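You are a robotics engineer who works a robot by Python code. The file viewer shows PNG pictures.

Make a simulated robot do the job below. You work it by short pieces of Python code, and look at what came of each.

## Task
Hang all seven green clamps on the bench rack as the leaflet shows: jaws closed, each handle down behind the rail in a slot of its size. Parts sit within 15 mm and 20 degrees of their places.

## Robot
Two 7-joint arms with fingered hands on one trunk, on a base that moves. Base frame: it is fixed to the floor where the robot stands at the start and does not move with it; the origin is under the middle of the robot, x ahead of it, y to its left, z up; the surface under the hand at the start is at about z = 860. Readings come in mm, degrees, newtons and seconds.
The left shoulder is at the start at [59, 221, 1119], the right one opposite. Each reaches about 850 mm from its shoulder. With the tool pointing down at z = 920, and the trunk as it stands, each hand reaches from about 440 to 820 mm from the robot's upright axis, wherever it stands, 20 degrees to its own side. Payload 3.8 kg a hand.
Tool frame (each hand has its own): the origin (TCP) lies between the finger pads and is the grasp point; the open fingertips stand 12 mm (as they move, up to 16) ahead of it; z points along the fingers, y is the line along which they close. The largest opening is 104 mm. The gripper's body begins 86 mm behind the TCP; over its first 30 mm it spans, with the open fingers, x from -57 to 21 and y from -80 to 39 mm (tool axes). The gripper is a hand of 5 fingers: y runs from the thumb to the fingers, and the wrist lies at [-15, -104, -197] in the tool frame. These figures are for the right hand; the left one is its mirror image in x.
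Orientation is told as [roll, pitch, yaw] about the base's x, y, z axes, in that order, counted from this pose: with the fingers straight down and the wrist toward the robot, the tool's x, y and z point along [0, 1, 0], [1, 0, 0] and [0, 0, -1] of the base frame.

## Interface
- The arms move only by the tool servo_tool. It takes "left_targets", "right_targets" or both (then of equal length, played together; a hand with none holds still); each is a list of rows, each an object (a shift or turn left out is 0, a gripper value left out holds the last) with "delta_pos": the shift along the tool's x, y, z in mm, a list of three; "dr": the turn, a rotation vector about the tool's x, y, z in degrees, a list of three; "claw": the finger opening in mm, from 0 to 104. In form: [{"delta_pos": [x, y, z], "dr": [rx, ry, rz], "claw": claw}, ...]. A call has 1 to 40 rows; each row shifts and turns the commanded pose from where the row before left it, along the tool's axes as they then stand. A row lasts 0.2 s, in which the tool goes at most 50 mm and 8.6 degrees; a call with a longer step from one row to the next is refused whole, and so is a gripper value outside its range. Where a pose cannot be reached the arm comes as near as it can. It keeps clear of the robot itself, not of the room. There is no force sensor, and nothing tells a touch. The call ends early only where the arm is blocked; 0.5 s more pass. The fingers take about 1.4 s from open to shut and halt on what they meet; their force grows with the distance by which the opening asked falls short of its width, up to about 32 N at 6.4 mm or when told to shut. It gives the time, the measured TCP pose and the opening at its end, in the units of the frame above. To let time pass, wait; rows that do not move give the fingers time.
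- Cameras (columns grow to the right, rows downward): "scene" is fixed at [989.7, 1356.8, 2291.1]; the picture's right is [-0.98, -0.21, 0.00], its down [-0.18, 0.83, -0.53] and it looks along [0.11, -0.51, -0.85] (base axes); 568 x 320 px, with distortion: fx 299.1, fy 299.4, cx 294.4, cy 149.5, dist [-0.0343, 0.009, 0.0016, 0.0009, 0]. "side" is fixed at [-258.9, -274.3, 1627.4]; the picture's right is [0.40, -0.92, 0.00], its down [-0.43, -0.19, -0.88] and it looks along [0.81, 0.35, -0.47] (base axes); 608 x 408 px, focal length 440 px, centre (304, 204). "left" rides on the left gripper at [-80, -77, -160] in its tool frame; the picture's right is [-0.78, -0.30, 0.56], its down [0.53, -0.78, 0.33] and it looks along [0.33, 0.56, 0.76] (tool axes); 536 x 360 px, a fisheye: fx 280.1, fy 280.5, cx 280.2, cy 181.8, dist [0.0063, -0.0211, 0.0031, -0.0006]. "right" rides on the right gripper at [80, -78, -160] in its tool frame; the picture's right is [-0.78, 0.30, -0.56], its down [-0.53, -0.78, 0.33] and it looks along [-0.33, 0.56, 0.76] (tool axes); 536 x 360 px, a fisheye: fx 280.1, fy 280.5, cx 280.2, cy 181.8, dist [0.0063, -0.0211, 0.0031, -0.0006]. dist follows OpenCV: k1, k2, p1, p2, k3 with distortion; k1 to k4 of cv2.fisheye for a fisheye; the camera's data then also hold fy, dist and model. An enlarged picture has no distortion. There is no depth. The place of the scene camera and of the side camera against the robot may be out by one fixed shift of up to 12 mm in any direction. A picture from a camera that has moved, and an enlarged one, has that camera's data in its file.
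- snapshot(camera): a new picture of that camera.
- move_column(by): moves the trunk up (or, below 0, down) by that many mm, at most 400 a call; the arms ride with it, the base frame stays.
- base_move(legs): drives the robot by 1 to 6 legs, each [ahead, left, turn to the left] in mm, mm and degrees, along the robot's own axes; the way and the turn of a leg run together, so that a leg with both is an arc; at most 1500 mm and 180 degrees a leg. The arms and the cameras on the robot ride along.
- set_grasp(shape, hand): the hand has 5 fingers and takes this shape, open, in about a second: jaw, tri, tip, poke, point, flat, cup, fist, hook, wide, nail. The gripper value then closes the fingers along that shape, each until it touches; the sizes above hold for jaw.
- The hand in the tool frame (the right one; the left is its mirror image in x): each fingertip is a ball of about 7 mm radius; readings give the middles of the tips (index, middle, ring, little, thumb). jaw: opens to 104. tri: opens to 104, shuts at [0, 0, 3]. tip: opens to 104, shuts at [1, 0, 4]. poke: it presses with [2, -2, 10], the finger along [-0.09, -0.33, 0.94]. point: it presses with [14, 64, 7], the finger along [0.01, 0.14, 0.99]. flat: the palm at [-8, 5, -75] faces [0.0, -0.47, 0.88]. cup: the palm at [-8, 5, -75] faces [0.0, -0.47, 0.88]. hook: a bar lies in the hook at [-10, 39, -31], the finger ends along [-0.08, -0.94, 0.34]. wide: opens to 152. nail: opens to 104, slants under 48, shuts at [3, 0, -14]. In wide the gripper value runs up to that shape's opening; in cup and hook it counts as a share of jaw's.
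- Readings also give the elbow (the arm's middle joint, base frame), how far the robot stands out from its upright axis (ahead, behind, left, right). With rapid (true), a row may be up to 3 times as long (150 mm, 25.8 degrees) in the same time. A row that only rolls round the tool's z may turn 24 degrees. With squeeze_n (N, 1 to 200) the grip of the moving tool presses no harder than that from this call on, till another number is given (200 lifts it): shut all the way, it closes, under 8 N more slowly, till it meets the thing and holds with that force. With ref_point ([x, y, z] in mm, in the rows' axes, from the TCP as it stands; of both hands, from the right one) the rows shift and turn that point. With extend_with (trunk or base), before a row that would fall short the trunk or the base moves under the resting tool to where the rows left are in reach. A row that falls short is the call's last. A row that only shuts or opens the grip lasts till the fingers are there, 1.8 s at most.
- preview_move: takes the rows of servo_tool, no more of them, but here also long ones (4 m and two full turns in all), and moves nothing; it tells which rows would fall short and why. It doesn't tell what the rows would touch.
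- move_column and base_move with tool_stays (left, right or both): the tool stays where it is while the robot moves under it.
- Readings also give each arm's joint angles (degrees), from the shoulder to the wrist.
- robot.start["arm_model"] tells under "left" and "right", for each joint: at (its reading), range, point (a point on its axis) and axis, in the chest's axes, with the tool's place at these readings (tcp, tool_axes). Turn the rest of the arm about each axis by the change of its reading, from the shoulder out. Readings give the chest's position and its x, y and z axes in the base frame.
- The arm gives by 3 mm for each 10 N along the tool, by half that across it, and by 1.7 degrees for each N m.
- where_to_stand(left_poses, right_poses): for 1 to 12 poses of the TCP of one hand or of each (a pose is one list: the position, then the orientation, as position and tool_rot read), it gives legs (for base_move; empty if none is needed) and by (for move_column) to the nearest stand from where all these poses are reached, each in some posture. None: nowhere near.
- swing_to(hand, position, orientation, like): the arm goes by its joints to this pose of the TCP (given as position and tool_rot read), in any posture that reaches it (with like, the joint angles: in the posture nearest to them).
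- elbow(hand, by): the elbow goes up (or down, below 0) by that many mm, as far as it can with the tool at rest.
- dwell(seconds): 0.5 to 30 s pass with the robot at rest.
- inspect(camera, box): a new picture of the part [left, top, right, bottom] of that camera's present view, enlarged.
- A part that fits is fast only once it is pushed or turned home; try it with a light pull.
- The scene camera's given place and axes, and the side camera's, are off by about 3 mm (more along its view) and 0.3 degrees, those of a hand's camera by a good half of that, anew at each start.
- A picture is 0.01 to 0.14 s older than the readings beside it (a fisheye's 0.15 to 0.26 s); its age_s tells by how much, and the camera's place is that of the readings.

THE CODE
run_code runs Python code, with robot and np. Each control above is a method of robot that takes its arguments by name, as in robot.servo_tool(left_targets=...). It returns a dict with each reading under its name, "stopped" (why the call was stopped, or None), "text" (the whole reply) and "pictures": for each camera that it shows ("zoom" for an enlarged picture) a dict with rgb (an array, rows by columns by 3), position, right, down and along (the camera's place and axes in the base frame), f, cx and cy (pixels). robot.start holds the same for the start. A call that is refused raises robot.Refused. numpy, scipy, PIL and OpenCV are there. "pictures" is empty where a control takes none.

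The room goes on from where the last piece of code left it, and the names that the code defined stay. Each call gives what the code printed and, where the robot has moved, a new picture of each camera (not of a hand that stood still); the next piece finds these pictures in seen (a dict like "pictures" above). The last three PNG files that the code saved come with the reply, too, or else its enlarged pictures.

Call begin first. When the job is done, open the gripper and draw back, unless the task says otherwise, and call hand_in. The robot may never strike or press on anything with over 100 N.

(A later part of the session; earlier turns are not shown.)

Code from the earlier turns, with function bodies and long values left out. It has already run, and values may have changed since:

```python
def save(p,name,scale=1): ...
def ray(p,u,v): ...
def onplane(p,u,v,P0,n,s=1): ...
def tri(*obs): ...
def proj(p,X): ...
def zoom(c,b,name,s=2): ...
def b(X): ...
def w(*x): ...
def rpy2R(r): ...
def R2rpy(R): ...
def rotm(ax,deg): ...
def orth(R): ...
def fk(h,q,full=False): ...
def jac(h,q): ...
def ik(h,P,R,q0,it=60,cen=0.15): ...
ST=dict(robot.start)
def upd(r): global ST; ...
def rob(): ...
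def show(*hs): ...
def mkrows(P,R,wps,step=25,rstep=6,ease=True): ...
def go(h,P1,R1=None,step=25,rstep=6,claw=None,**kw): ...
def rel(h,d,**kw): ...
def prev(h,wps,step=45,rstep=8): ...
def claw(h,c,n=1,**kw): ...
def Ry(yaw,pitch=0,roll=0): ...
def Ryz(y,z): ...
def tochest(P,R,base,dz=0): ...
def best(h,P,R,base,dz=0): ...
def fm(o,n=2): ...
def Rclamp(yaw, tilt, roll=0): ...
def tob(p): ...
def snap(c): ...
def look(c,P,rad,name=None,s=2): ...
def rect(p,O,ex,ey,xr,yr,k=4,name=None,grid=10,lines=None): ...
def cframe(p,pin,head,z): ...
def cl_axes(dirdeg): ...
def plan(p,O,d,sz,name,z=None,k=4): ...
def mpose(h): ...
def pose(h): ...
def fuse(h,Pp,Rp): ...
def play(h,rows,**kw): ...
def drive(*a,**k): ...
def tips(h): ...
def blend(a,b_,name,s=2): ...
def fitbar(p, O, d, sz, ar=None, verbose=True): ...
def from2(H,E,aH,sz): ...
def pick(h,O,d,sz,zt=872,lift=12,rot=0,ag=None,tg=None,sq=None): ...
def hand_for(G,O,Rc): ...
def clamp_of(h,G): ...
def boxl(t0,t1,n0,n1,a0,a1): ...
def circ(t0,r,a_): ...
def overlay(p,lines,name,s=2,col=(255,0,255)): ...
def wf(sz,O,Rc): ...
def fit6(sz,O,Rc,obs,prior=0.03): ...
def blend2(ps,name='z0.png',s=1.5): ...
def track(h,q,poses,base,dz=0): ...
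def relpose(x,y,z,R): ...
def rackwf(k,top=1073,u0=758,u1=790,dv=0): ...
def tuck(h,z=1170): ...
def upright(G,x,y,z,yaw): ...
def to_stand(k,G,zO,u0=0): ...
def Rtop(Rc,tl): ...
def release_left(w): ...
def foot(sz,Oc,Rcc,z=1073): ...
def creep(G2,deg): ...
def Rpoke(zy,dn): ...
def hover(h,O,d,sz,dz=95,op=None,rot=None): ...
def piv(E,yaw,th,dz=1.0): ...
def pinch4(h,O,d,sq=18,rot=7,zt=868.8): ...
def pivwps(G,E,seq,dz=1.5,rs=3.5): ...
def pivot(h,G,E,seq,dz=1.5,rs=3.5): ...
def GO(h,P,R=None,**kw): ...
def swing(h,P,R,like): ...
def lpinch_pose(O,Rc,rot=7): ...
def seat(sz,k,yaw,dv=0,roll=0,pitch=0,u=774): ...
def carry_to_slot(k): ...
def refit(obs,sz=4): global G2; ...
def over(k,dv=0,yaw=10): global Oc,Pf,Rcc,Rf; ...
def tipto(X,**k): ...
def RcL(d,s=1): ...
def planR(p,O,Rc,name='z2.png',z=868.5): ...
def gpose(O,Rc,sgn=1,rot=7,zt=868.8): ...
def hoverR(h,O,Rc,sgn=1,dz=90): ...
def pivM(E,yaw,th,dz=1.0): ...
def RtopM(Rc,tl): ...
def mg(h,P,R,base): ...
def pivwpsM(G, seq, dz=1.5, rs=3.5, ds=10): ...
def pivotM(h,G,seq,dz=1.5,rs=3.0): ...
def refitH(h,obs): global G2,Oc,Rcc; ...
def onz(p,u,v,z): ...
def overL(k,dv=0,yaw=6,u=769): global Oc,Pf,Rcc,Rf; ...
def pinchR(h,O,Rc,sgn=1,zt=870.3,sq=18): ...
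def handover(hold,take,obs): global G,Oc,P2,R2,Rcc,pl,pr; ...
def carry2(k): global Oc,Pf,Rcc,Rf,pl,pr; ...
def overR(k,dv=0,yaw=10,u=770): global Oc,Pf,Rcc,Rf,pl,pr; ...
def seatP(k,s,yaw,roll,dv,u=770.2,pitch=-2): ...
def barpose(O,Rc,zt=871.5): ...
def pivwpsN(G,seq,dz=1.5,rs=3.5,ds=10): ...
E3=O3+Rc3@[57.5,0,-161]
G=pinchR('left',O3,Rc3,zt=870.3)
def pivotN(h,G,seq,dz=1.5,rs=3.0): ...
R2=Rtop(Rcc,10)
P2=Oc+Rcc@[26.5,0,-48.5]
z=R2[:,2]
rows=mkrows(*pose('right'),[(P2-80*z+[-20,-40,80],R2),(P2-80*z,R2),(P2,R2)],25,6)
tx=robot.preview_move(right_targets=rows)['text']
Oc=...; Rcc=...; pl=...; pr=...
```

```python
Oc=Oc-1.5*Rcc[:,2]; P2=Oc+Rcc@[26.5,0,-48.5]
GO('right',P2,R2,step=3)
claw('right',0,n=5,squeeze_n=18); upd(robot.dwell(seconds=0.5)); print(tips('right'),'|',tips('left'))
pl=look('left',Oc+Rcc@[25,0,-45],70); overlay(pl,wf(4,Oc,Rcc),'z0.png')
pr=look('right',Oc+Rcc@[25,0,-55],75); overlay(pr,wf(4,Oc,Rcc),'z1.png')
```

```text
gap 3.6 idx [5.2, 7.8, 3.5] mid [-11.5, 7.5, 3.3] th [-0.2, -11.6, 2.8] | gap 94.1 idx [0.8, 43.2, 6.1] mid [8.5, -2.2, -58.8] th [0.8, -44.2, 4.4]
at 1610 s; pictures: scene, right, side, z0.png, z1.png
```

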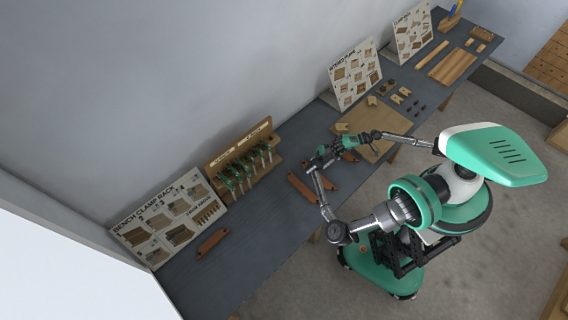

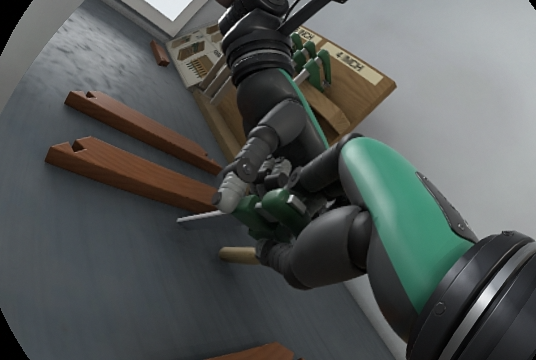

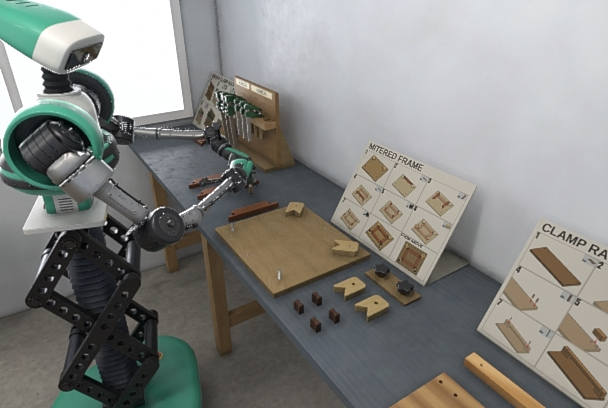

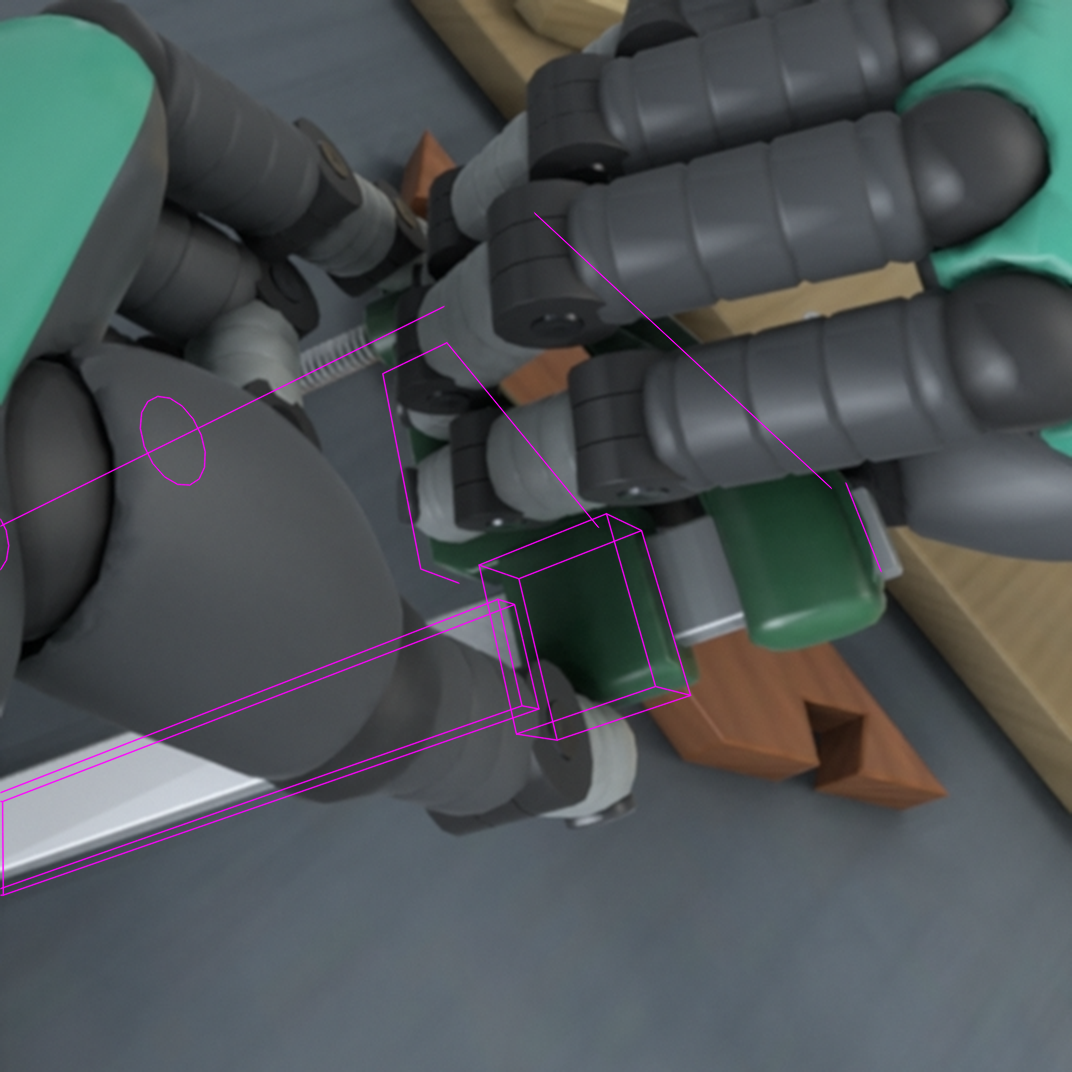

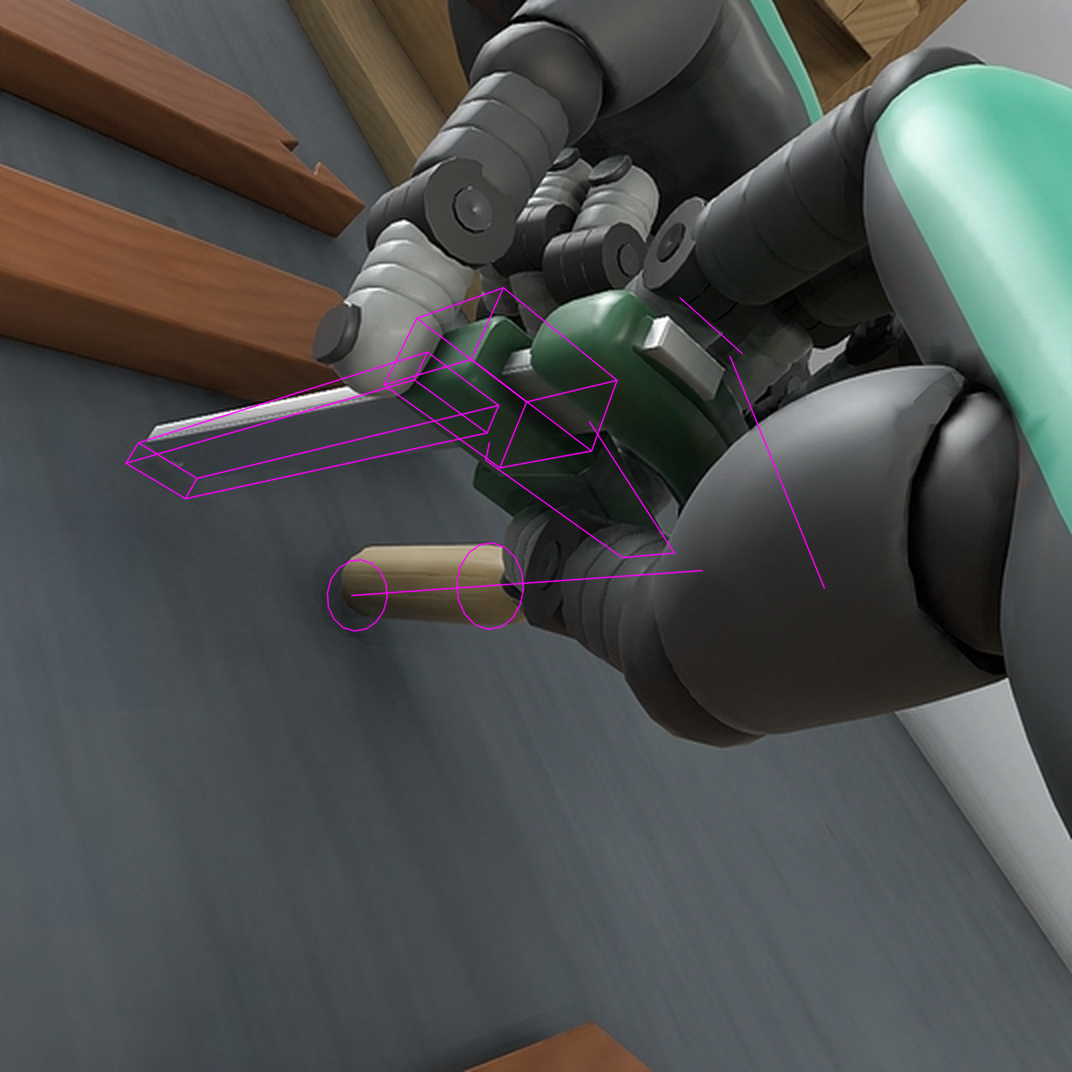

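```python
claw('left',99,n=2,squeeze_n=200); upd(robot.dwell(seconds=0.5)); print(tips('left'),'|',tips('right'))
f=ST['left_fingertips']
if f[0][1]-f[4][1]<102:
    claw('left',104,n=2); upd(robot.dwell(seconds=0.5)); print(tips('left'),'|',tips('right'))
pl=look('left',Oc+Rcc@[25,0,-45],70); overlay(pl,wf(4,Oc,Rcc),'z0.png')
pr=look('right',Oc+Rcc@[25,0,-55],75); overlay(pr,wf(4,Oc,Rcc),'z1.png')
```

```text
gap 91.3 idx [-0.2, 44.7, 5.7] mid [8.5, -2.2, -58.8] th [1.0, -45.0, 3.7] | gap 4.1 idx [6.6, 7.5, 3.8] mid [-9.7, 7.0, 2.6] th [0.9, -11.4, 3.2]
gap 88.1 idx [1.3, 46.4, 4.8] mid [8.5, -2.2, -58.8] th [1.0, -45.0, 3.7] | gap 4.1 idx [6.6, 7.5, 3.8] mid [-10.3, 7.0, 2.9] th [0.9, -11.4, 3.2]
at 1623 s; pictures: scene, left, side, z0.png, z1.png
```

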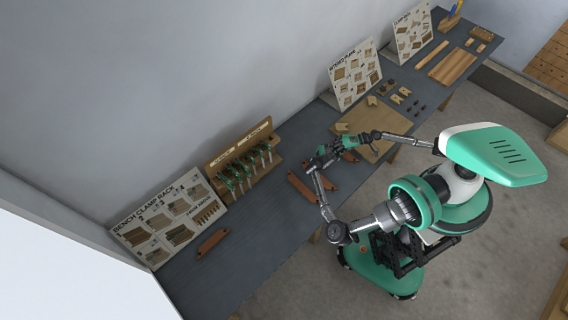

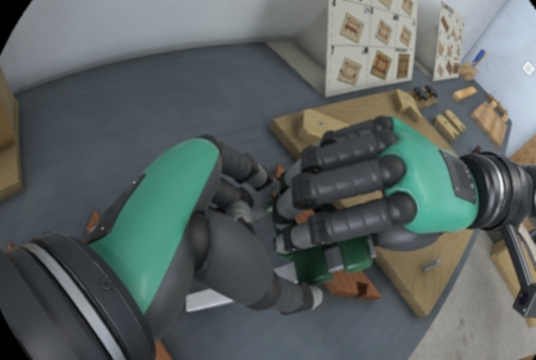

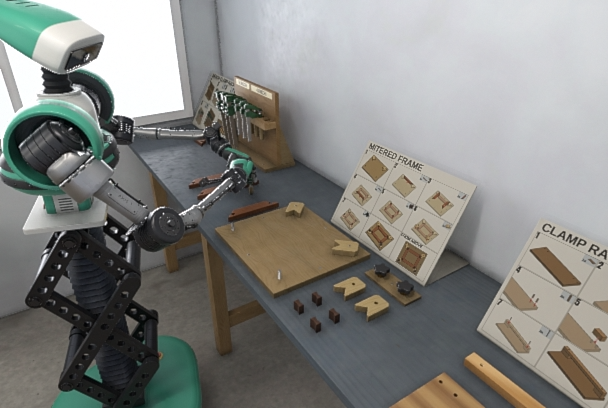

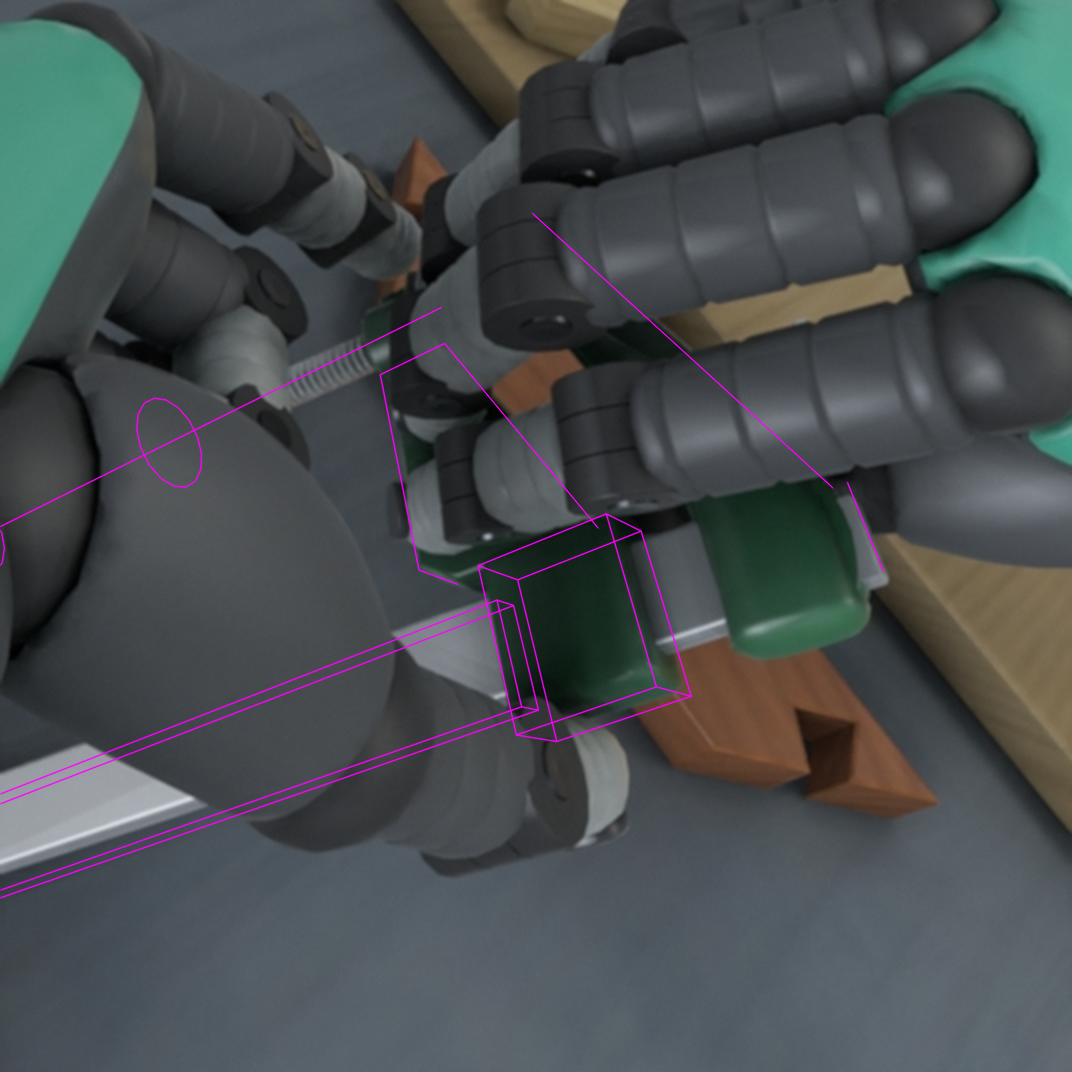

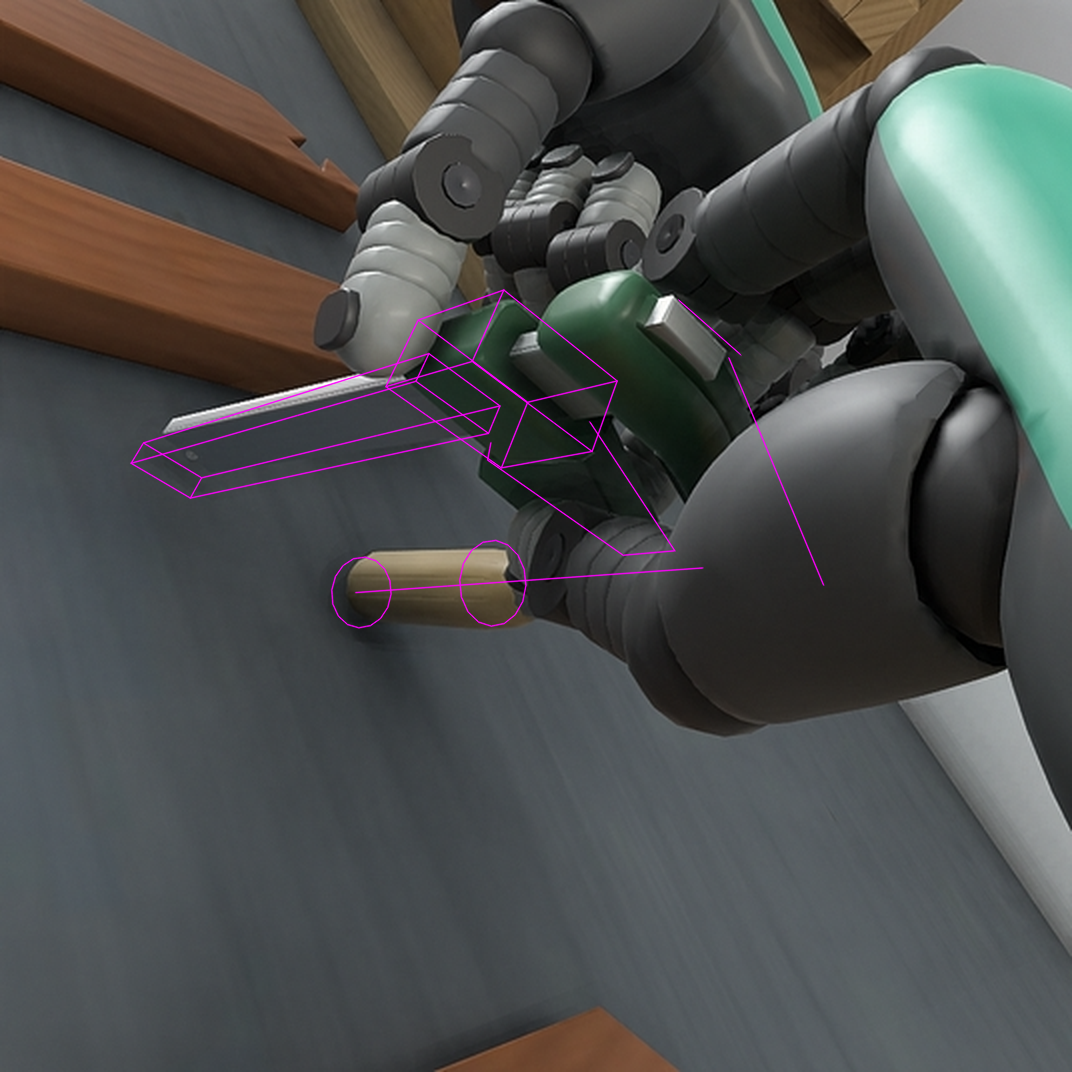

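```python
claw('left',104,n=6); upd(robot.dwell(seconds=0.5)); print(tips('left'),'|',tips('right'))
r=robot.dwell(seconds=0.5); print(r['text'])
```

```text
gap 88.1 idx [1.3, 46.4, 4.8] mid [8.5, -2.2, -58.8] th [1.0, -45.0, 3.7] | gap 4.1 idx [7.5, 7.1, 3.2] mid [-10.3, 7.0, 2.9] th [0.4, -11.0, 3.4]
t: 1627.5
left_position: [966.9, 505.9, 956.3]
left_tool_rot: [-54.8, 5.4, -55.0]
left_finger_gap: 88.1
left_shape: tip
left_fingertips: [[1.3, 46.4, 4.8], [8.5, -2.2, -58.8], [24.4, -4.5, -66.0], [37.0, -4.4, -70.5], [1.0, -45.0, 3.7]]
left_joint angles: [13.7, 51.9, -21.3, 93.5, 101.0, -46.7, 10.8]
left_elbow: [894.8, 967.2, 1099.0]
right_position: [962.7, 502.2, 954.2]
right_tool_rot: [-7.7, -37.2, 28.6]
right_finger_gap: 4.1
right_shape: jaw
right_fingertips: [[7.5, 7.1, 3.2], [-10.3, 7.0, 2.9], [-27.4, 6.0, 0.2], [-42.3, 4.0, -12.6], [0.4, -11.0, 3.4]]
right_joint angles: [38.0, 9.4, -56.1, 78.6, 81.9, -28.0, -56.1]
right_elbow: [450.2, 426.5, 1055.8]
trunk travel left (down, up): [-352.0, 105.0]
robot x, y, heading: [503.8, 739.1, -49.4]
stands out: [539.0, 351.0, 519.0, 334.0]
chest position: [486.7, 756.4, 1280.1]
chest axes: [[0.6531, -0.7567, -0.0309], [0.757, 0.6534, -0.0002], [0.0203, -0.0233, 0.9995]]
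at 1628 s; pictures: scene, side
```

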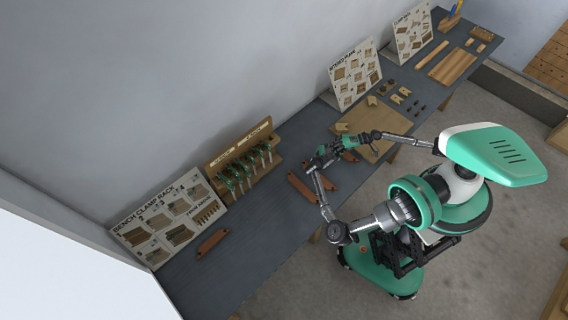

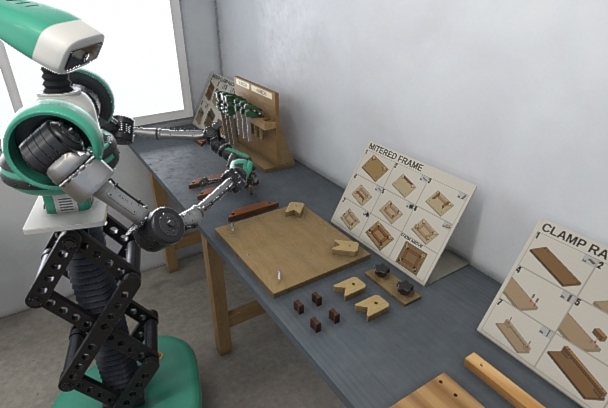

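```python
P,R=pose('left'); print([Rcc.T@(P+R@ST['left_fingertips'][i]-Oc) for i in (0,4)])
P,R=pose('right'); print([Rcc.T@(P+R@ST['right_fingertips'][i]-Oc) for i in range(5)])
try:
    r=upd(robot.set_grasp(shape='tip',hand='left')); print(r.get('stopped'))
except robot.Refused as e: print('refused',e)
upd(robot.dwell(seconds=0.5)); print(tips('left'),'|',tips('right'))
pl=look('left',Oc+Rcc@[25,0,-45],70); overlay(pl,wf(4,Oc,Rcc),'z0.png')
pr=look('right',Oc+Rcc@[25,0,-55],75); overlay(pr,wf(4,Oc,Rcc),'z1.png')
```

```text
[array([ 73.8,   1.7, -56.9]), array([-17.1,  -0. , -47.2])]
[array([ 20.7,   6.7, -53. ]), array([ 38.2,   6.6, -49.6]), array([ 54.6,   5.6, -44. ]), array([ 67.1,   3.7, -28.8]), array([ 27.8, -11.4, -51.9])]
None
gap 99.1 idx [-0.5, 57.7, 2.1] mid [8.7, -4.6, -47.7] th [-1.3, -58.3, 1.5] | gap 4.1 idx [7.5, 7.1, 3.2] mid [-10.3, 7.0, 2.9] th [1.1, -10.6, 3.8]
at 1631 s; pictures: scene, left, side, z0.png, z1.png
```

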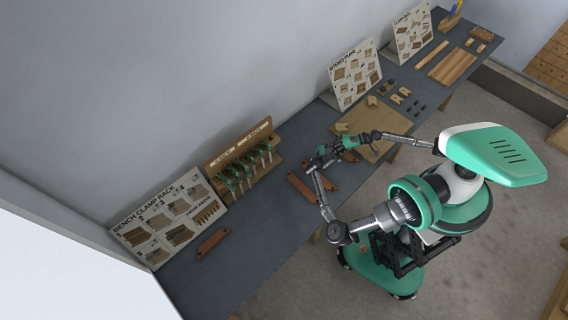

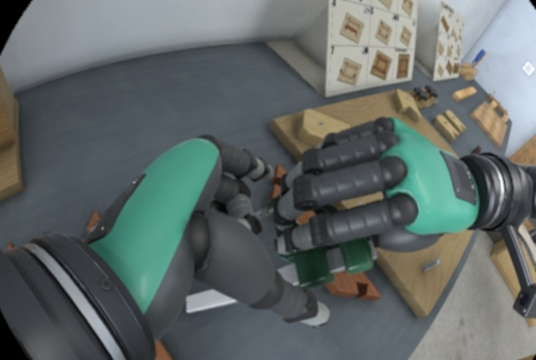

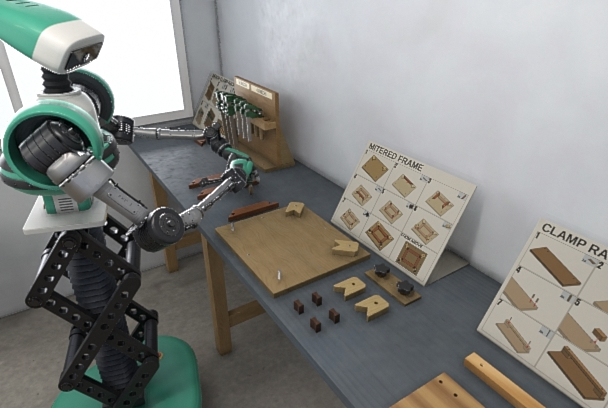

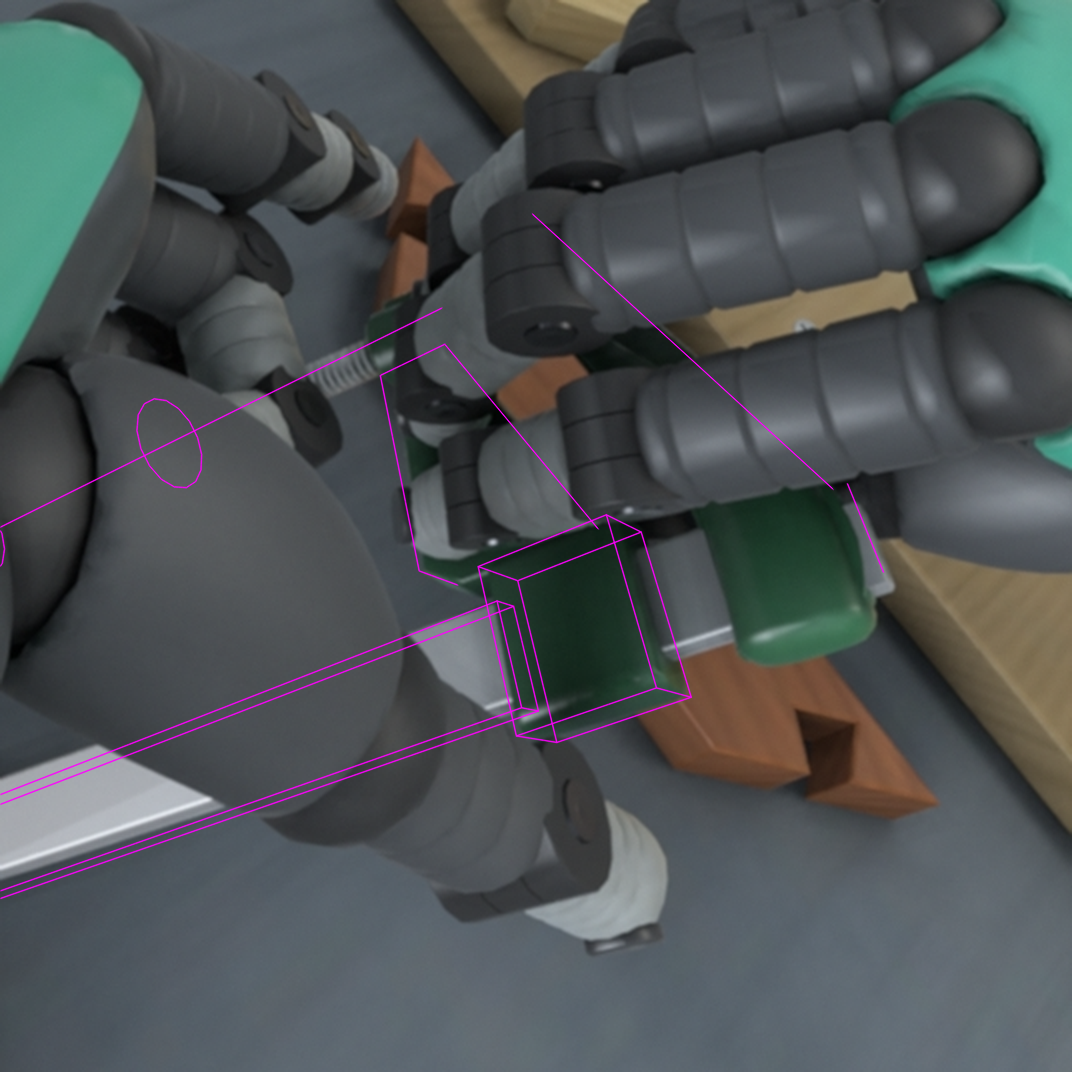

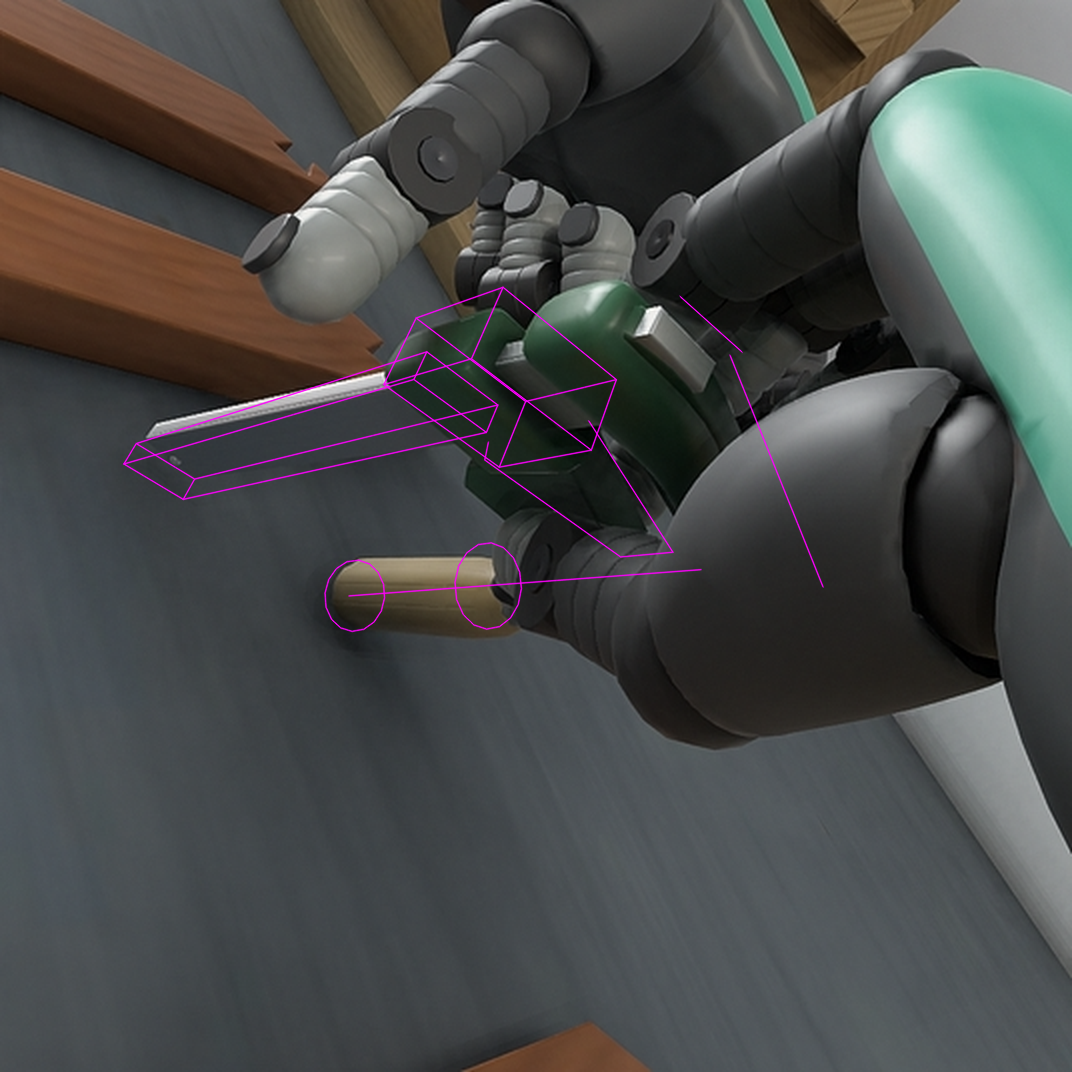

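```python
n=Rcc[:,1].copy()
rel('left',25*n,step=4); rel('left',70*n,step=10)
P,R=pose('right'); G2=(R.T@(Oc-P),R.T@Rcc)
rel('right',[0,0,12],step=3); upd(robot.dwell(seconds=0.5)); print(tips('right')); show()
Oc,Rcc=clamp_of('right',G2)
pl=look('left',Oc+Rcc@[25,0,-80],110); overlay(pl,wf(4,Oc,Rcc),'z0.png')
pr=look('right',Oc+Rcc@[25,0,-70],80); overlay(pr,wf(4,Oc,Rcc),'z1.png')
```

```text
gap 3.8 idx [5.2, 8.1, 4.9] mid [-11.3, 6.1, 3.0] th [-0.2, -10.9, 2.9]
t 1637.4 robot [ 18.4 894.3 -16.3] chest [  -5.4  899.4 1280.2] travel [-352.0, 105.0] out [566.0, 351.0, 531.0, 334.0]
left [ 571.4 1018.5 1014.2] rpy [-54.8   5.4 -21.9] gap 99.1 q [ 18.  57. -16.  87. 109. -57.   7.] elbow [ 236. 1310. 1129.]
right [530.9 946.3 966.8] rpy [ -7.7 -37.3  61.7] gap 3.8 q [ 39.  10. -56.  80.  80. -28. -53.] elbow [ 145.  598. 1056.]
at 1637 s; pictures: scene, right, left, side, z0.png, z1.png
```

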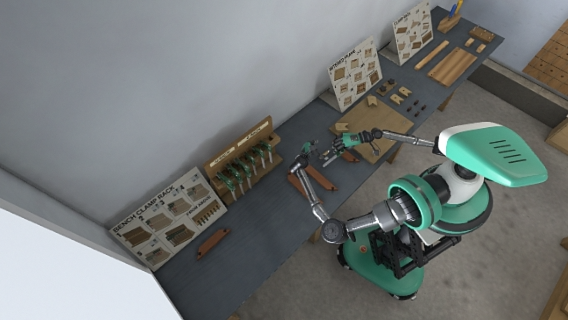

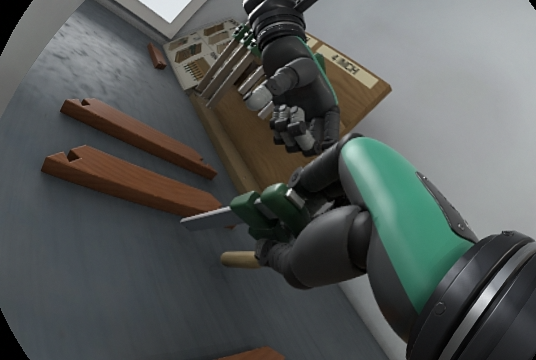

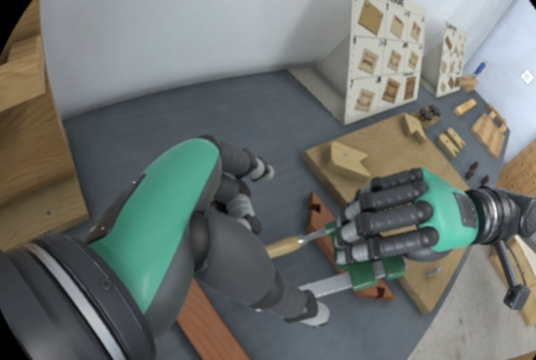

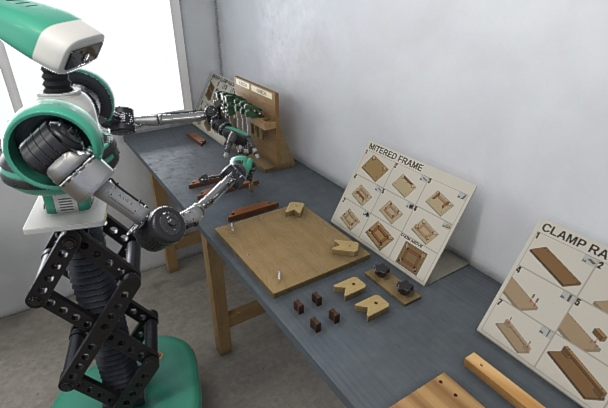

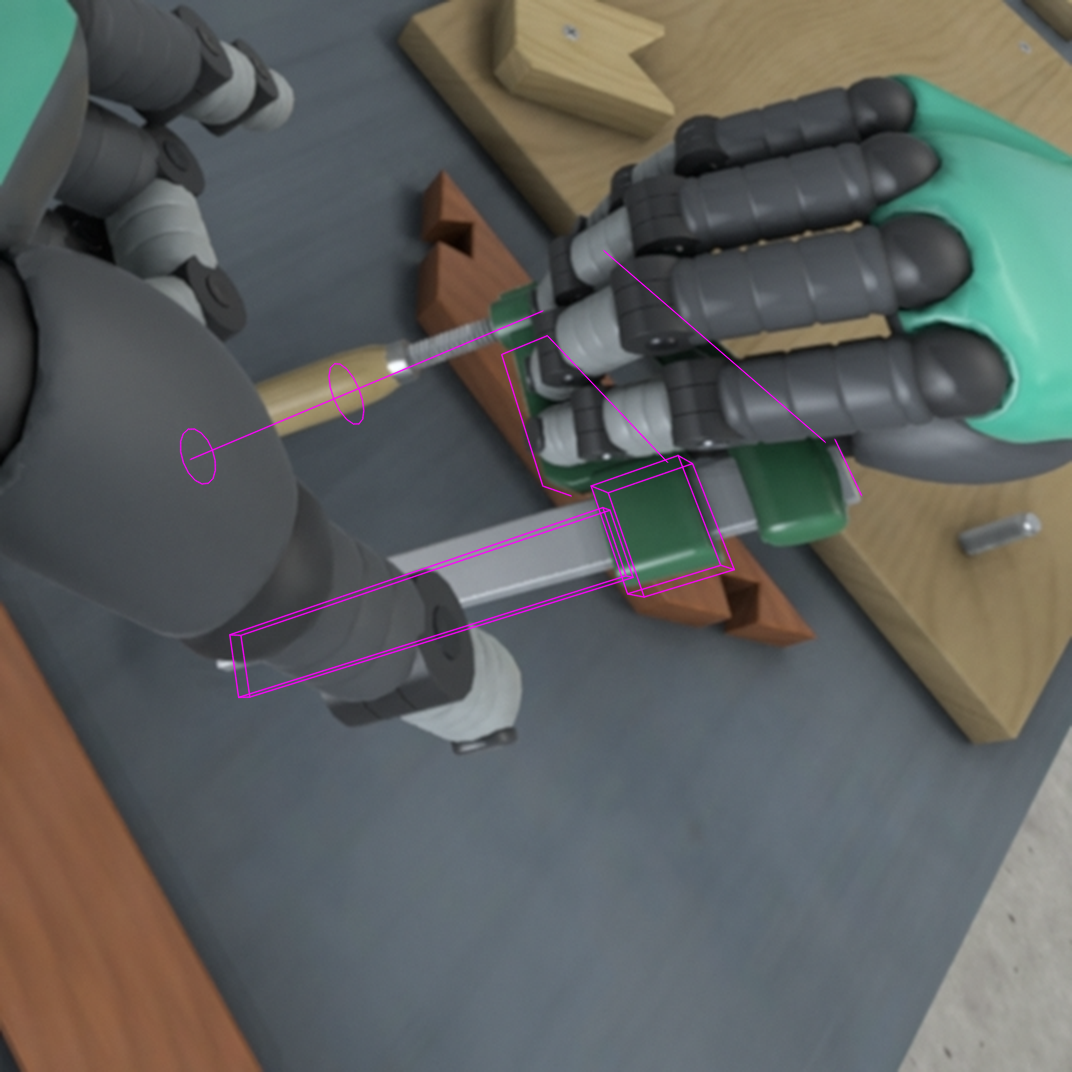

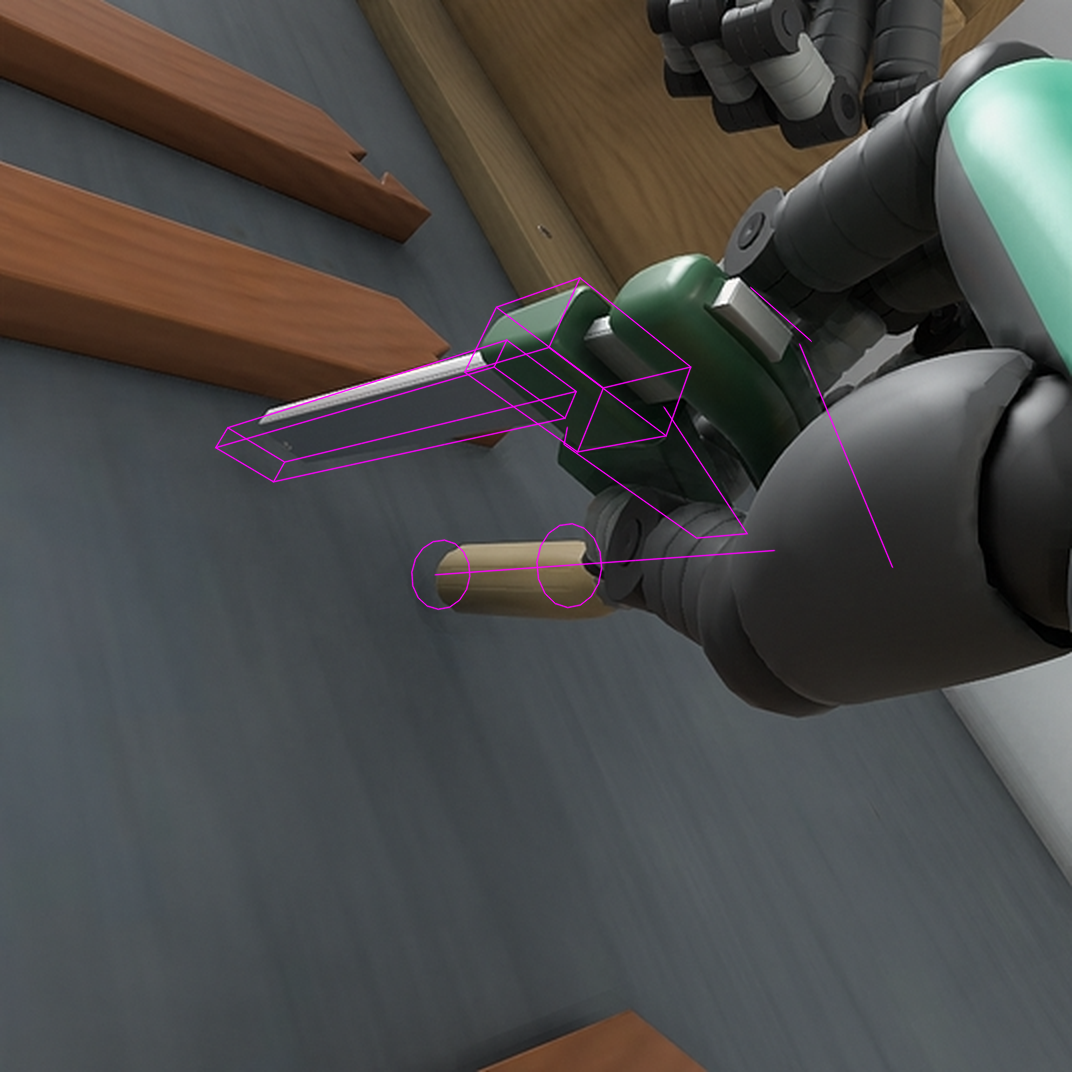

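```python
GO('left',[500,1090,1080],None,step=14)
GO('left',[400,1150,1080],Ry(0,0,-85),step=20,rstep=5); show()
Oc,Rcc=clamp_of('right',G2); E0=Oc+Rcc@[57.5,-7.5,-161]; print(E0, np.degrees(np.arcsin(Rcc[2,2])), np.degrees(np.arctan2(Rcc[1,0],Rcc[0,0])), Rcc[:,0])
W=[]
for t in np.linspace(0.15,1,6):
    E=np.array([585,985])*(1-t)+np.array([540,940])*t
    W.append(hand_for(G2,*piv(E,-27,53+37*t,13)))
for w in W: print(w[0],R2rpy(w[1]))
P,R=pose('right'); rows=mkrows(P,R,W,10,3)
print(len(rows)); print(robot.preview_move(right_targets=rows)['text'])
```

```text
t 1642.3 robot [ 18.4 894.3 -16.3] chest [  -5.5  899.5 1280. ] travel [-352.0, 105.0] out [533.0, 351.0, 570.0, 334.0]
left [ 399.9 1149.9 1079.9] rpy [-85.   -0.1  -0.1] gap 99.1 q [-43.  24.  47. 117. 129. -62.   3.] elbow [ -24. 1280. 1084.]
right [530.9 946.3 966.8] rpy [ -7.7 -37.3  61.7] gap 3.5 q [ 39.  10. -56.  80.  80. -28. -52.] elbow [ 145.  598. 1056.]
[583.4 990.  872.3] 52.5416096295888 -26.98425796041423 [ 0.9 -0.5 -0. ]
[527.7 944.9 972.1] [-10.  -31.4  63.1]
[525.2 947.3 977.3] [-10.  -25.1  63.1]
[522.8 950.1 981.2] [-10.  -18.8  63.1]
[520.7 953.2 983.8] [-10.  -12.5  63.1]
[518.6 956.5 985.1] [-9.9 -6.2 63.1]
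[516.6 959.9 985. ] [-9.9  0.1 63.1]
30
every row is in reach
right fingertips at the last pose, as now bent (base frame): [[962.0, 530.0, 980.0], [969.0, 516.0, 984.0], [975.0, 502.0, 990.0], [980.0, 489.0, 1005.0], [948.0, 516.0, 982.0]]
at 1642 s; pictures: scene, left, side
```

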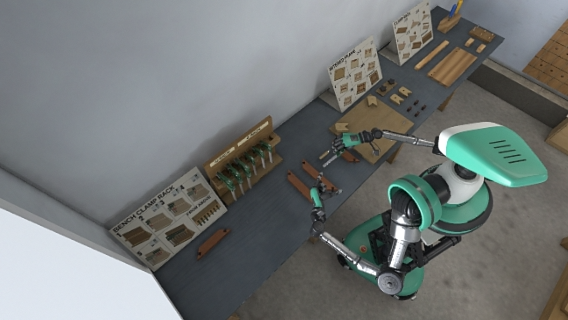

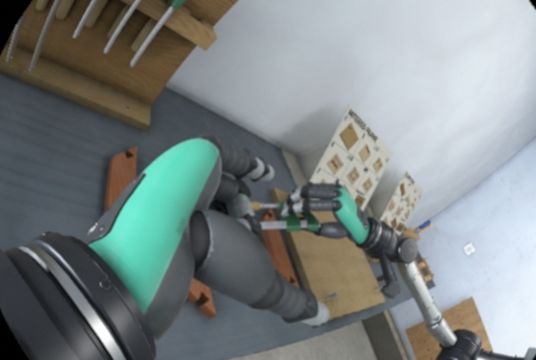

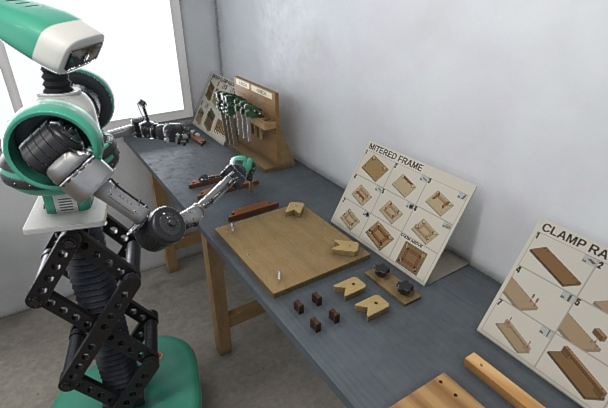

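```python
for w in W: GO('right',w[0],w[1],step=8,rstep=2.5)
upd(robot.dwell(seconds=0.5)); print(tips('right')); show()
Oc,Rcc=clamp_of('right',G2)
pr=look('right',Oc+Rcc@[25,0,-70],80); overlay(pr,wf(4,Oc,Rcc),'z1.png')
ps=look('side',Oc+Rcc@[25,0,-70],160); overlay(ps,wf(4,Oc,Rcc),'z0.png')
```

```text
gap 3.7 idx [5.1, 7.5, 4.3] mid [-11.3, 7.5, 2.7] th [-0.2, -10.9, 2.9]
t 1650.9 robot [ 18.4 894.3 -16.3] chest [  -5.5  899.6 1280.4] travel [-352.0, 105.0] out [520.0, 351.0, 570.0, 334.0]
left [ 399.9 1149.9 1079.9] rpy [-85.   -0.1  -0.1] gap 99.1 q [-43.  24.  47. 117. 129. -62.   3.] elbow [ -24. 1280. 1084.]
right [516.9 960.3 984.9] rpy [-10.   -0.   63.1] gap 3.7 q [ 60.  -2. -67.  75.  53. -63. -16.] elbow [ 227.  640. 1136.]
at 1651 s; pictures: scene, right, side, z1.png, z0.png
```

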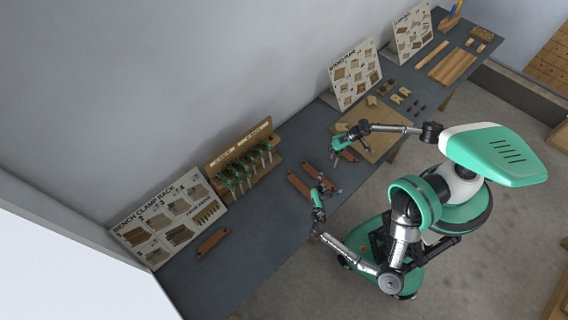

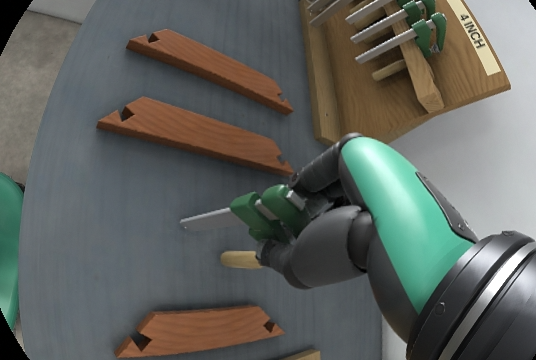

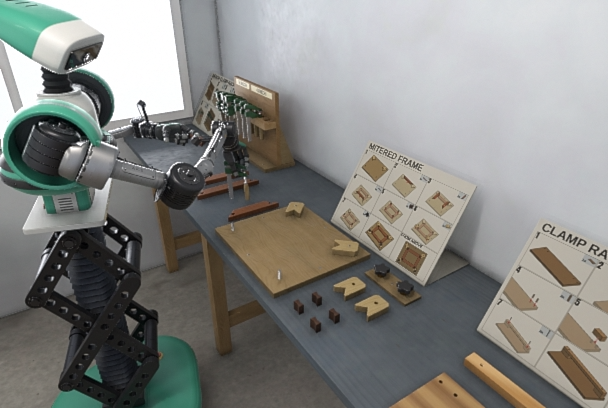

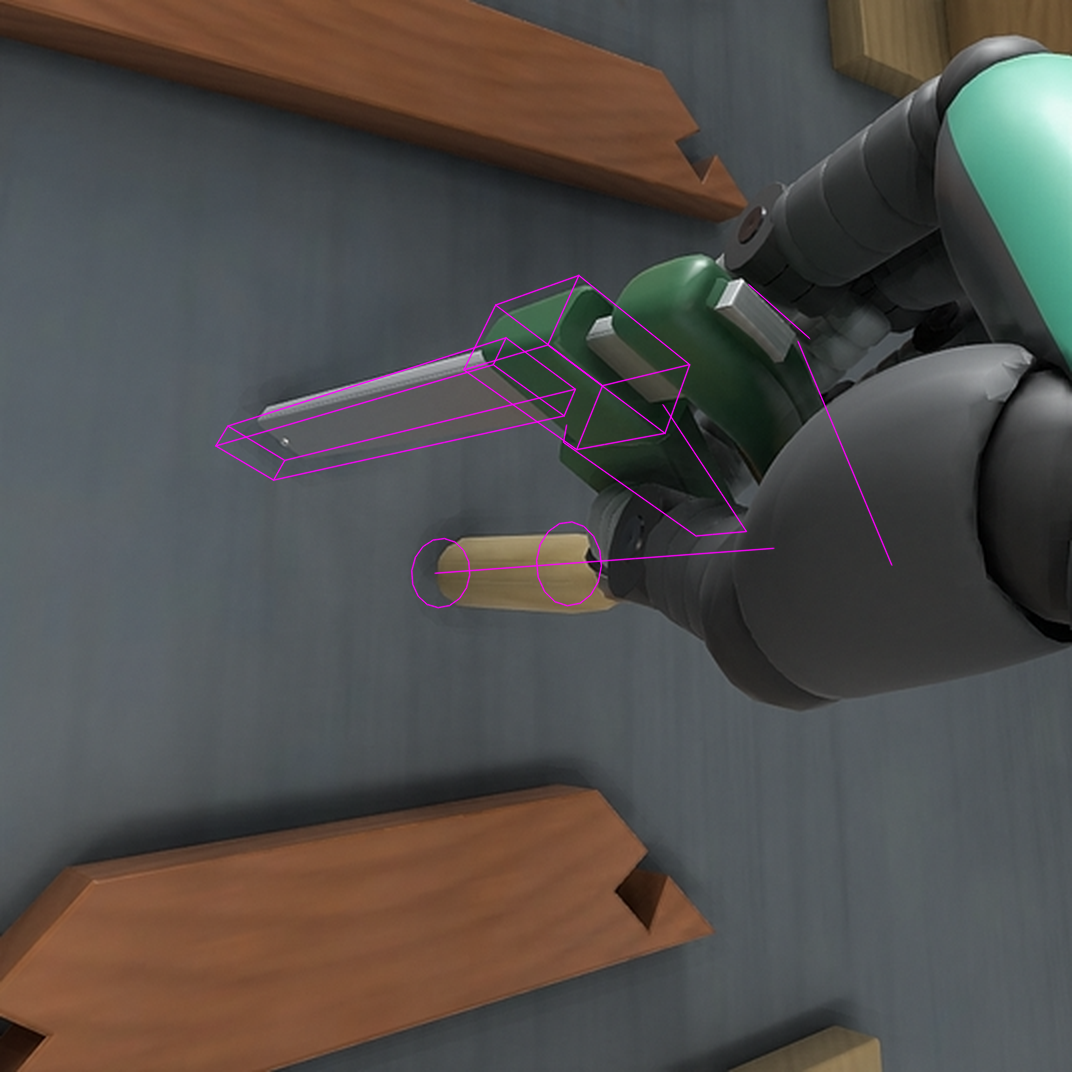

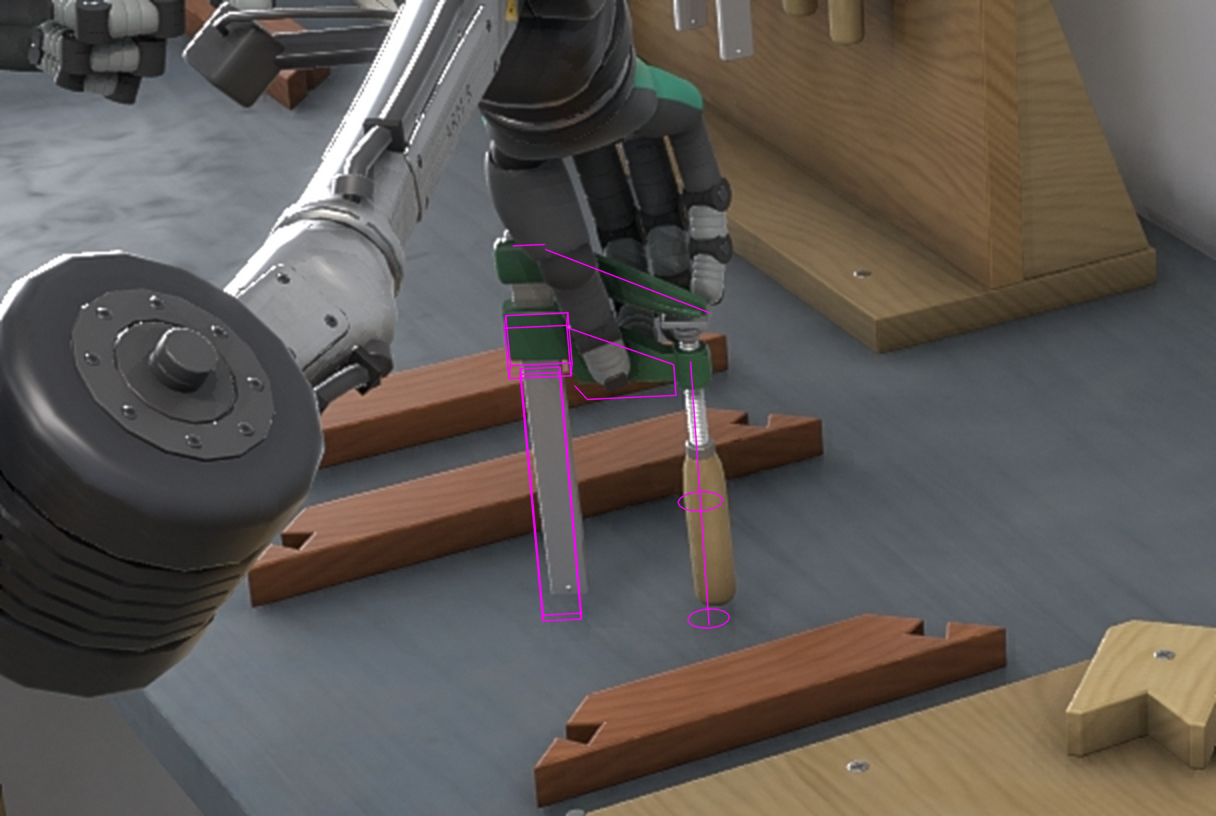

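```python
carry2(6)
```

```text
gap 3.4 idx [5.1, 7.5, 4.3] mid [-11.3, 7.5, 2.7] th [-0.2, -10.9, 2.9]
None [  -1.5 1145.1   40.7] gap 3.1 idx [5.1, 7.5, 4.3] mid [-11.3, 7.5, 2.7] th [0.4, -11.0, 2.8]
gap 2.9 idx [5.1, 7.5, 4.3] mid [-11.3, 7.5, 2.7] th [0.4, -11.0, 2.8]
t 1679.5 robot [  -1.4 1145.2   40.7] chest [ -17.5 1129.3 1280.4] travel [-351.0, 105.0] out [604.0, 390.0, 342.0, 559.0]
left [ 429.7 1372.8 1070.3] rpy [-95.  -0.  30.] gap 98.9 q [ 19.  13. -33.  92. 102. -32.  15.] elbow [ -85. 1432. 1014.]
right [ 695.3 1175.8 1202.9] rpy [-11.9   0.1 100.1] gap 2.9 q [ 71.  58. -32.  67.  89. -92. -59.] elbow [ 441.  918. 1244.]
at 1679 s; pictures: scene, right, left, side, z0.png, z1.png
```

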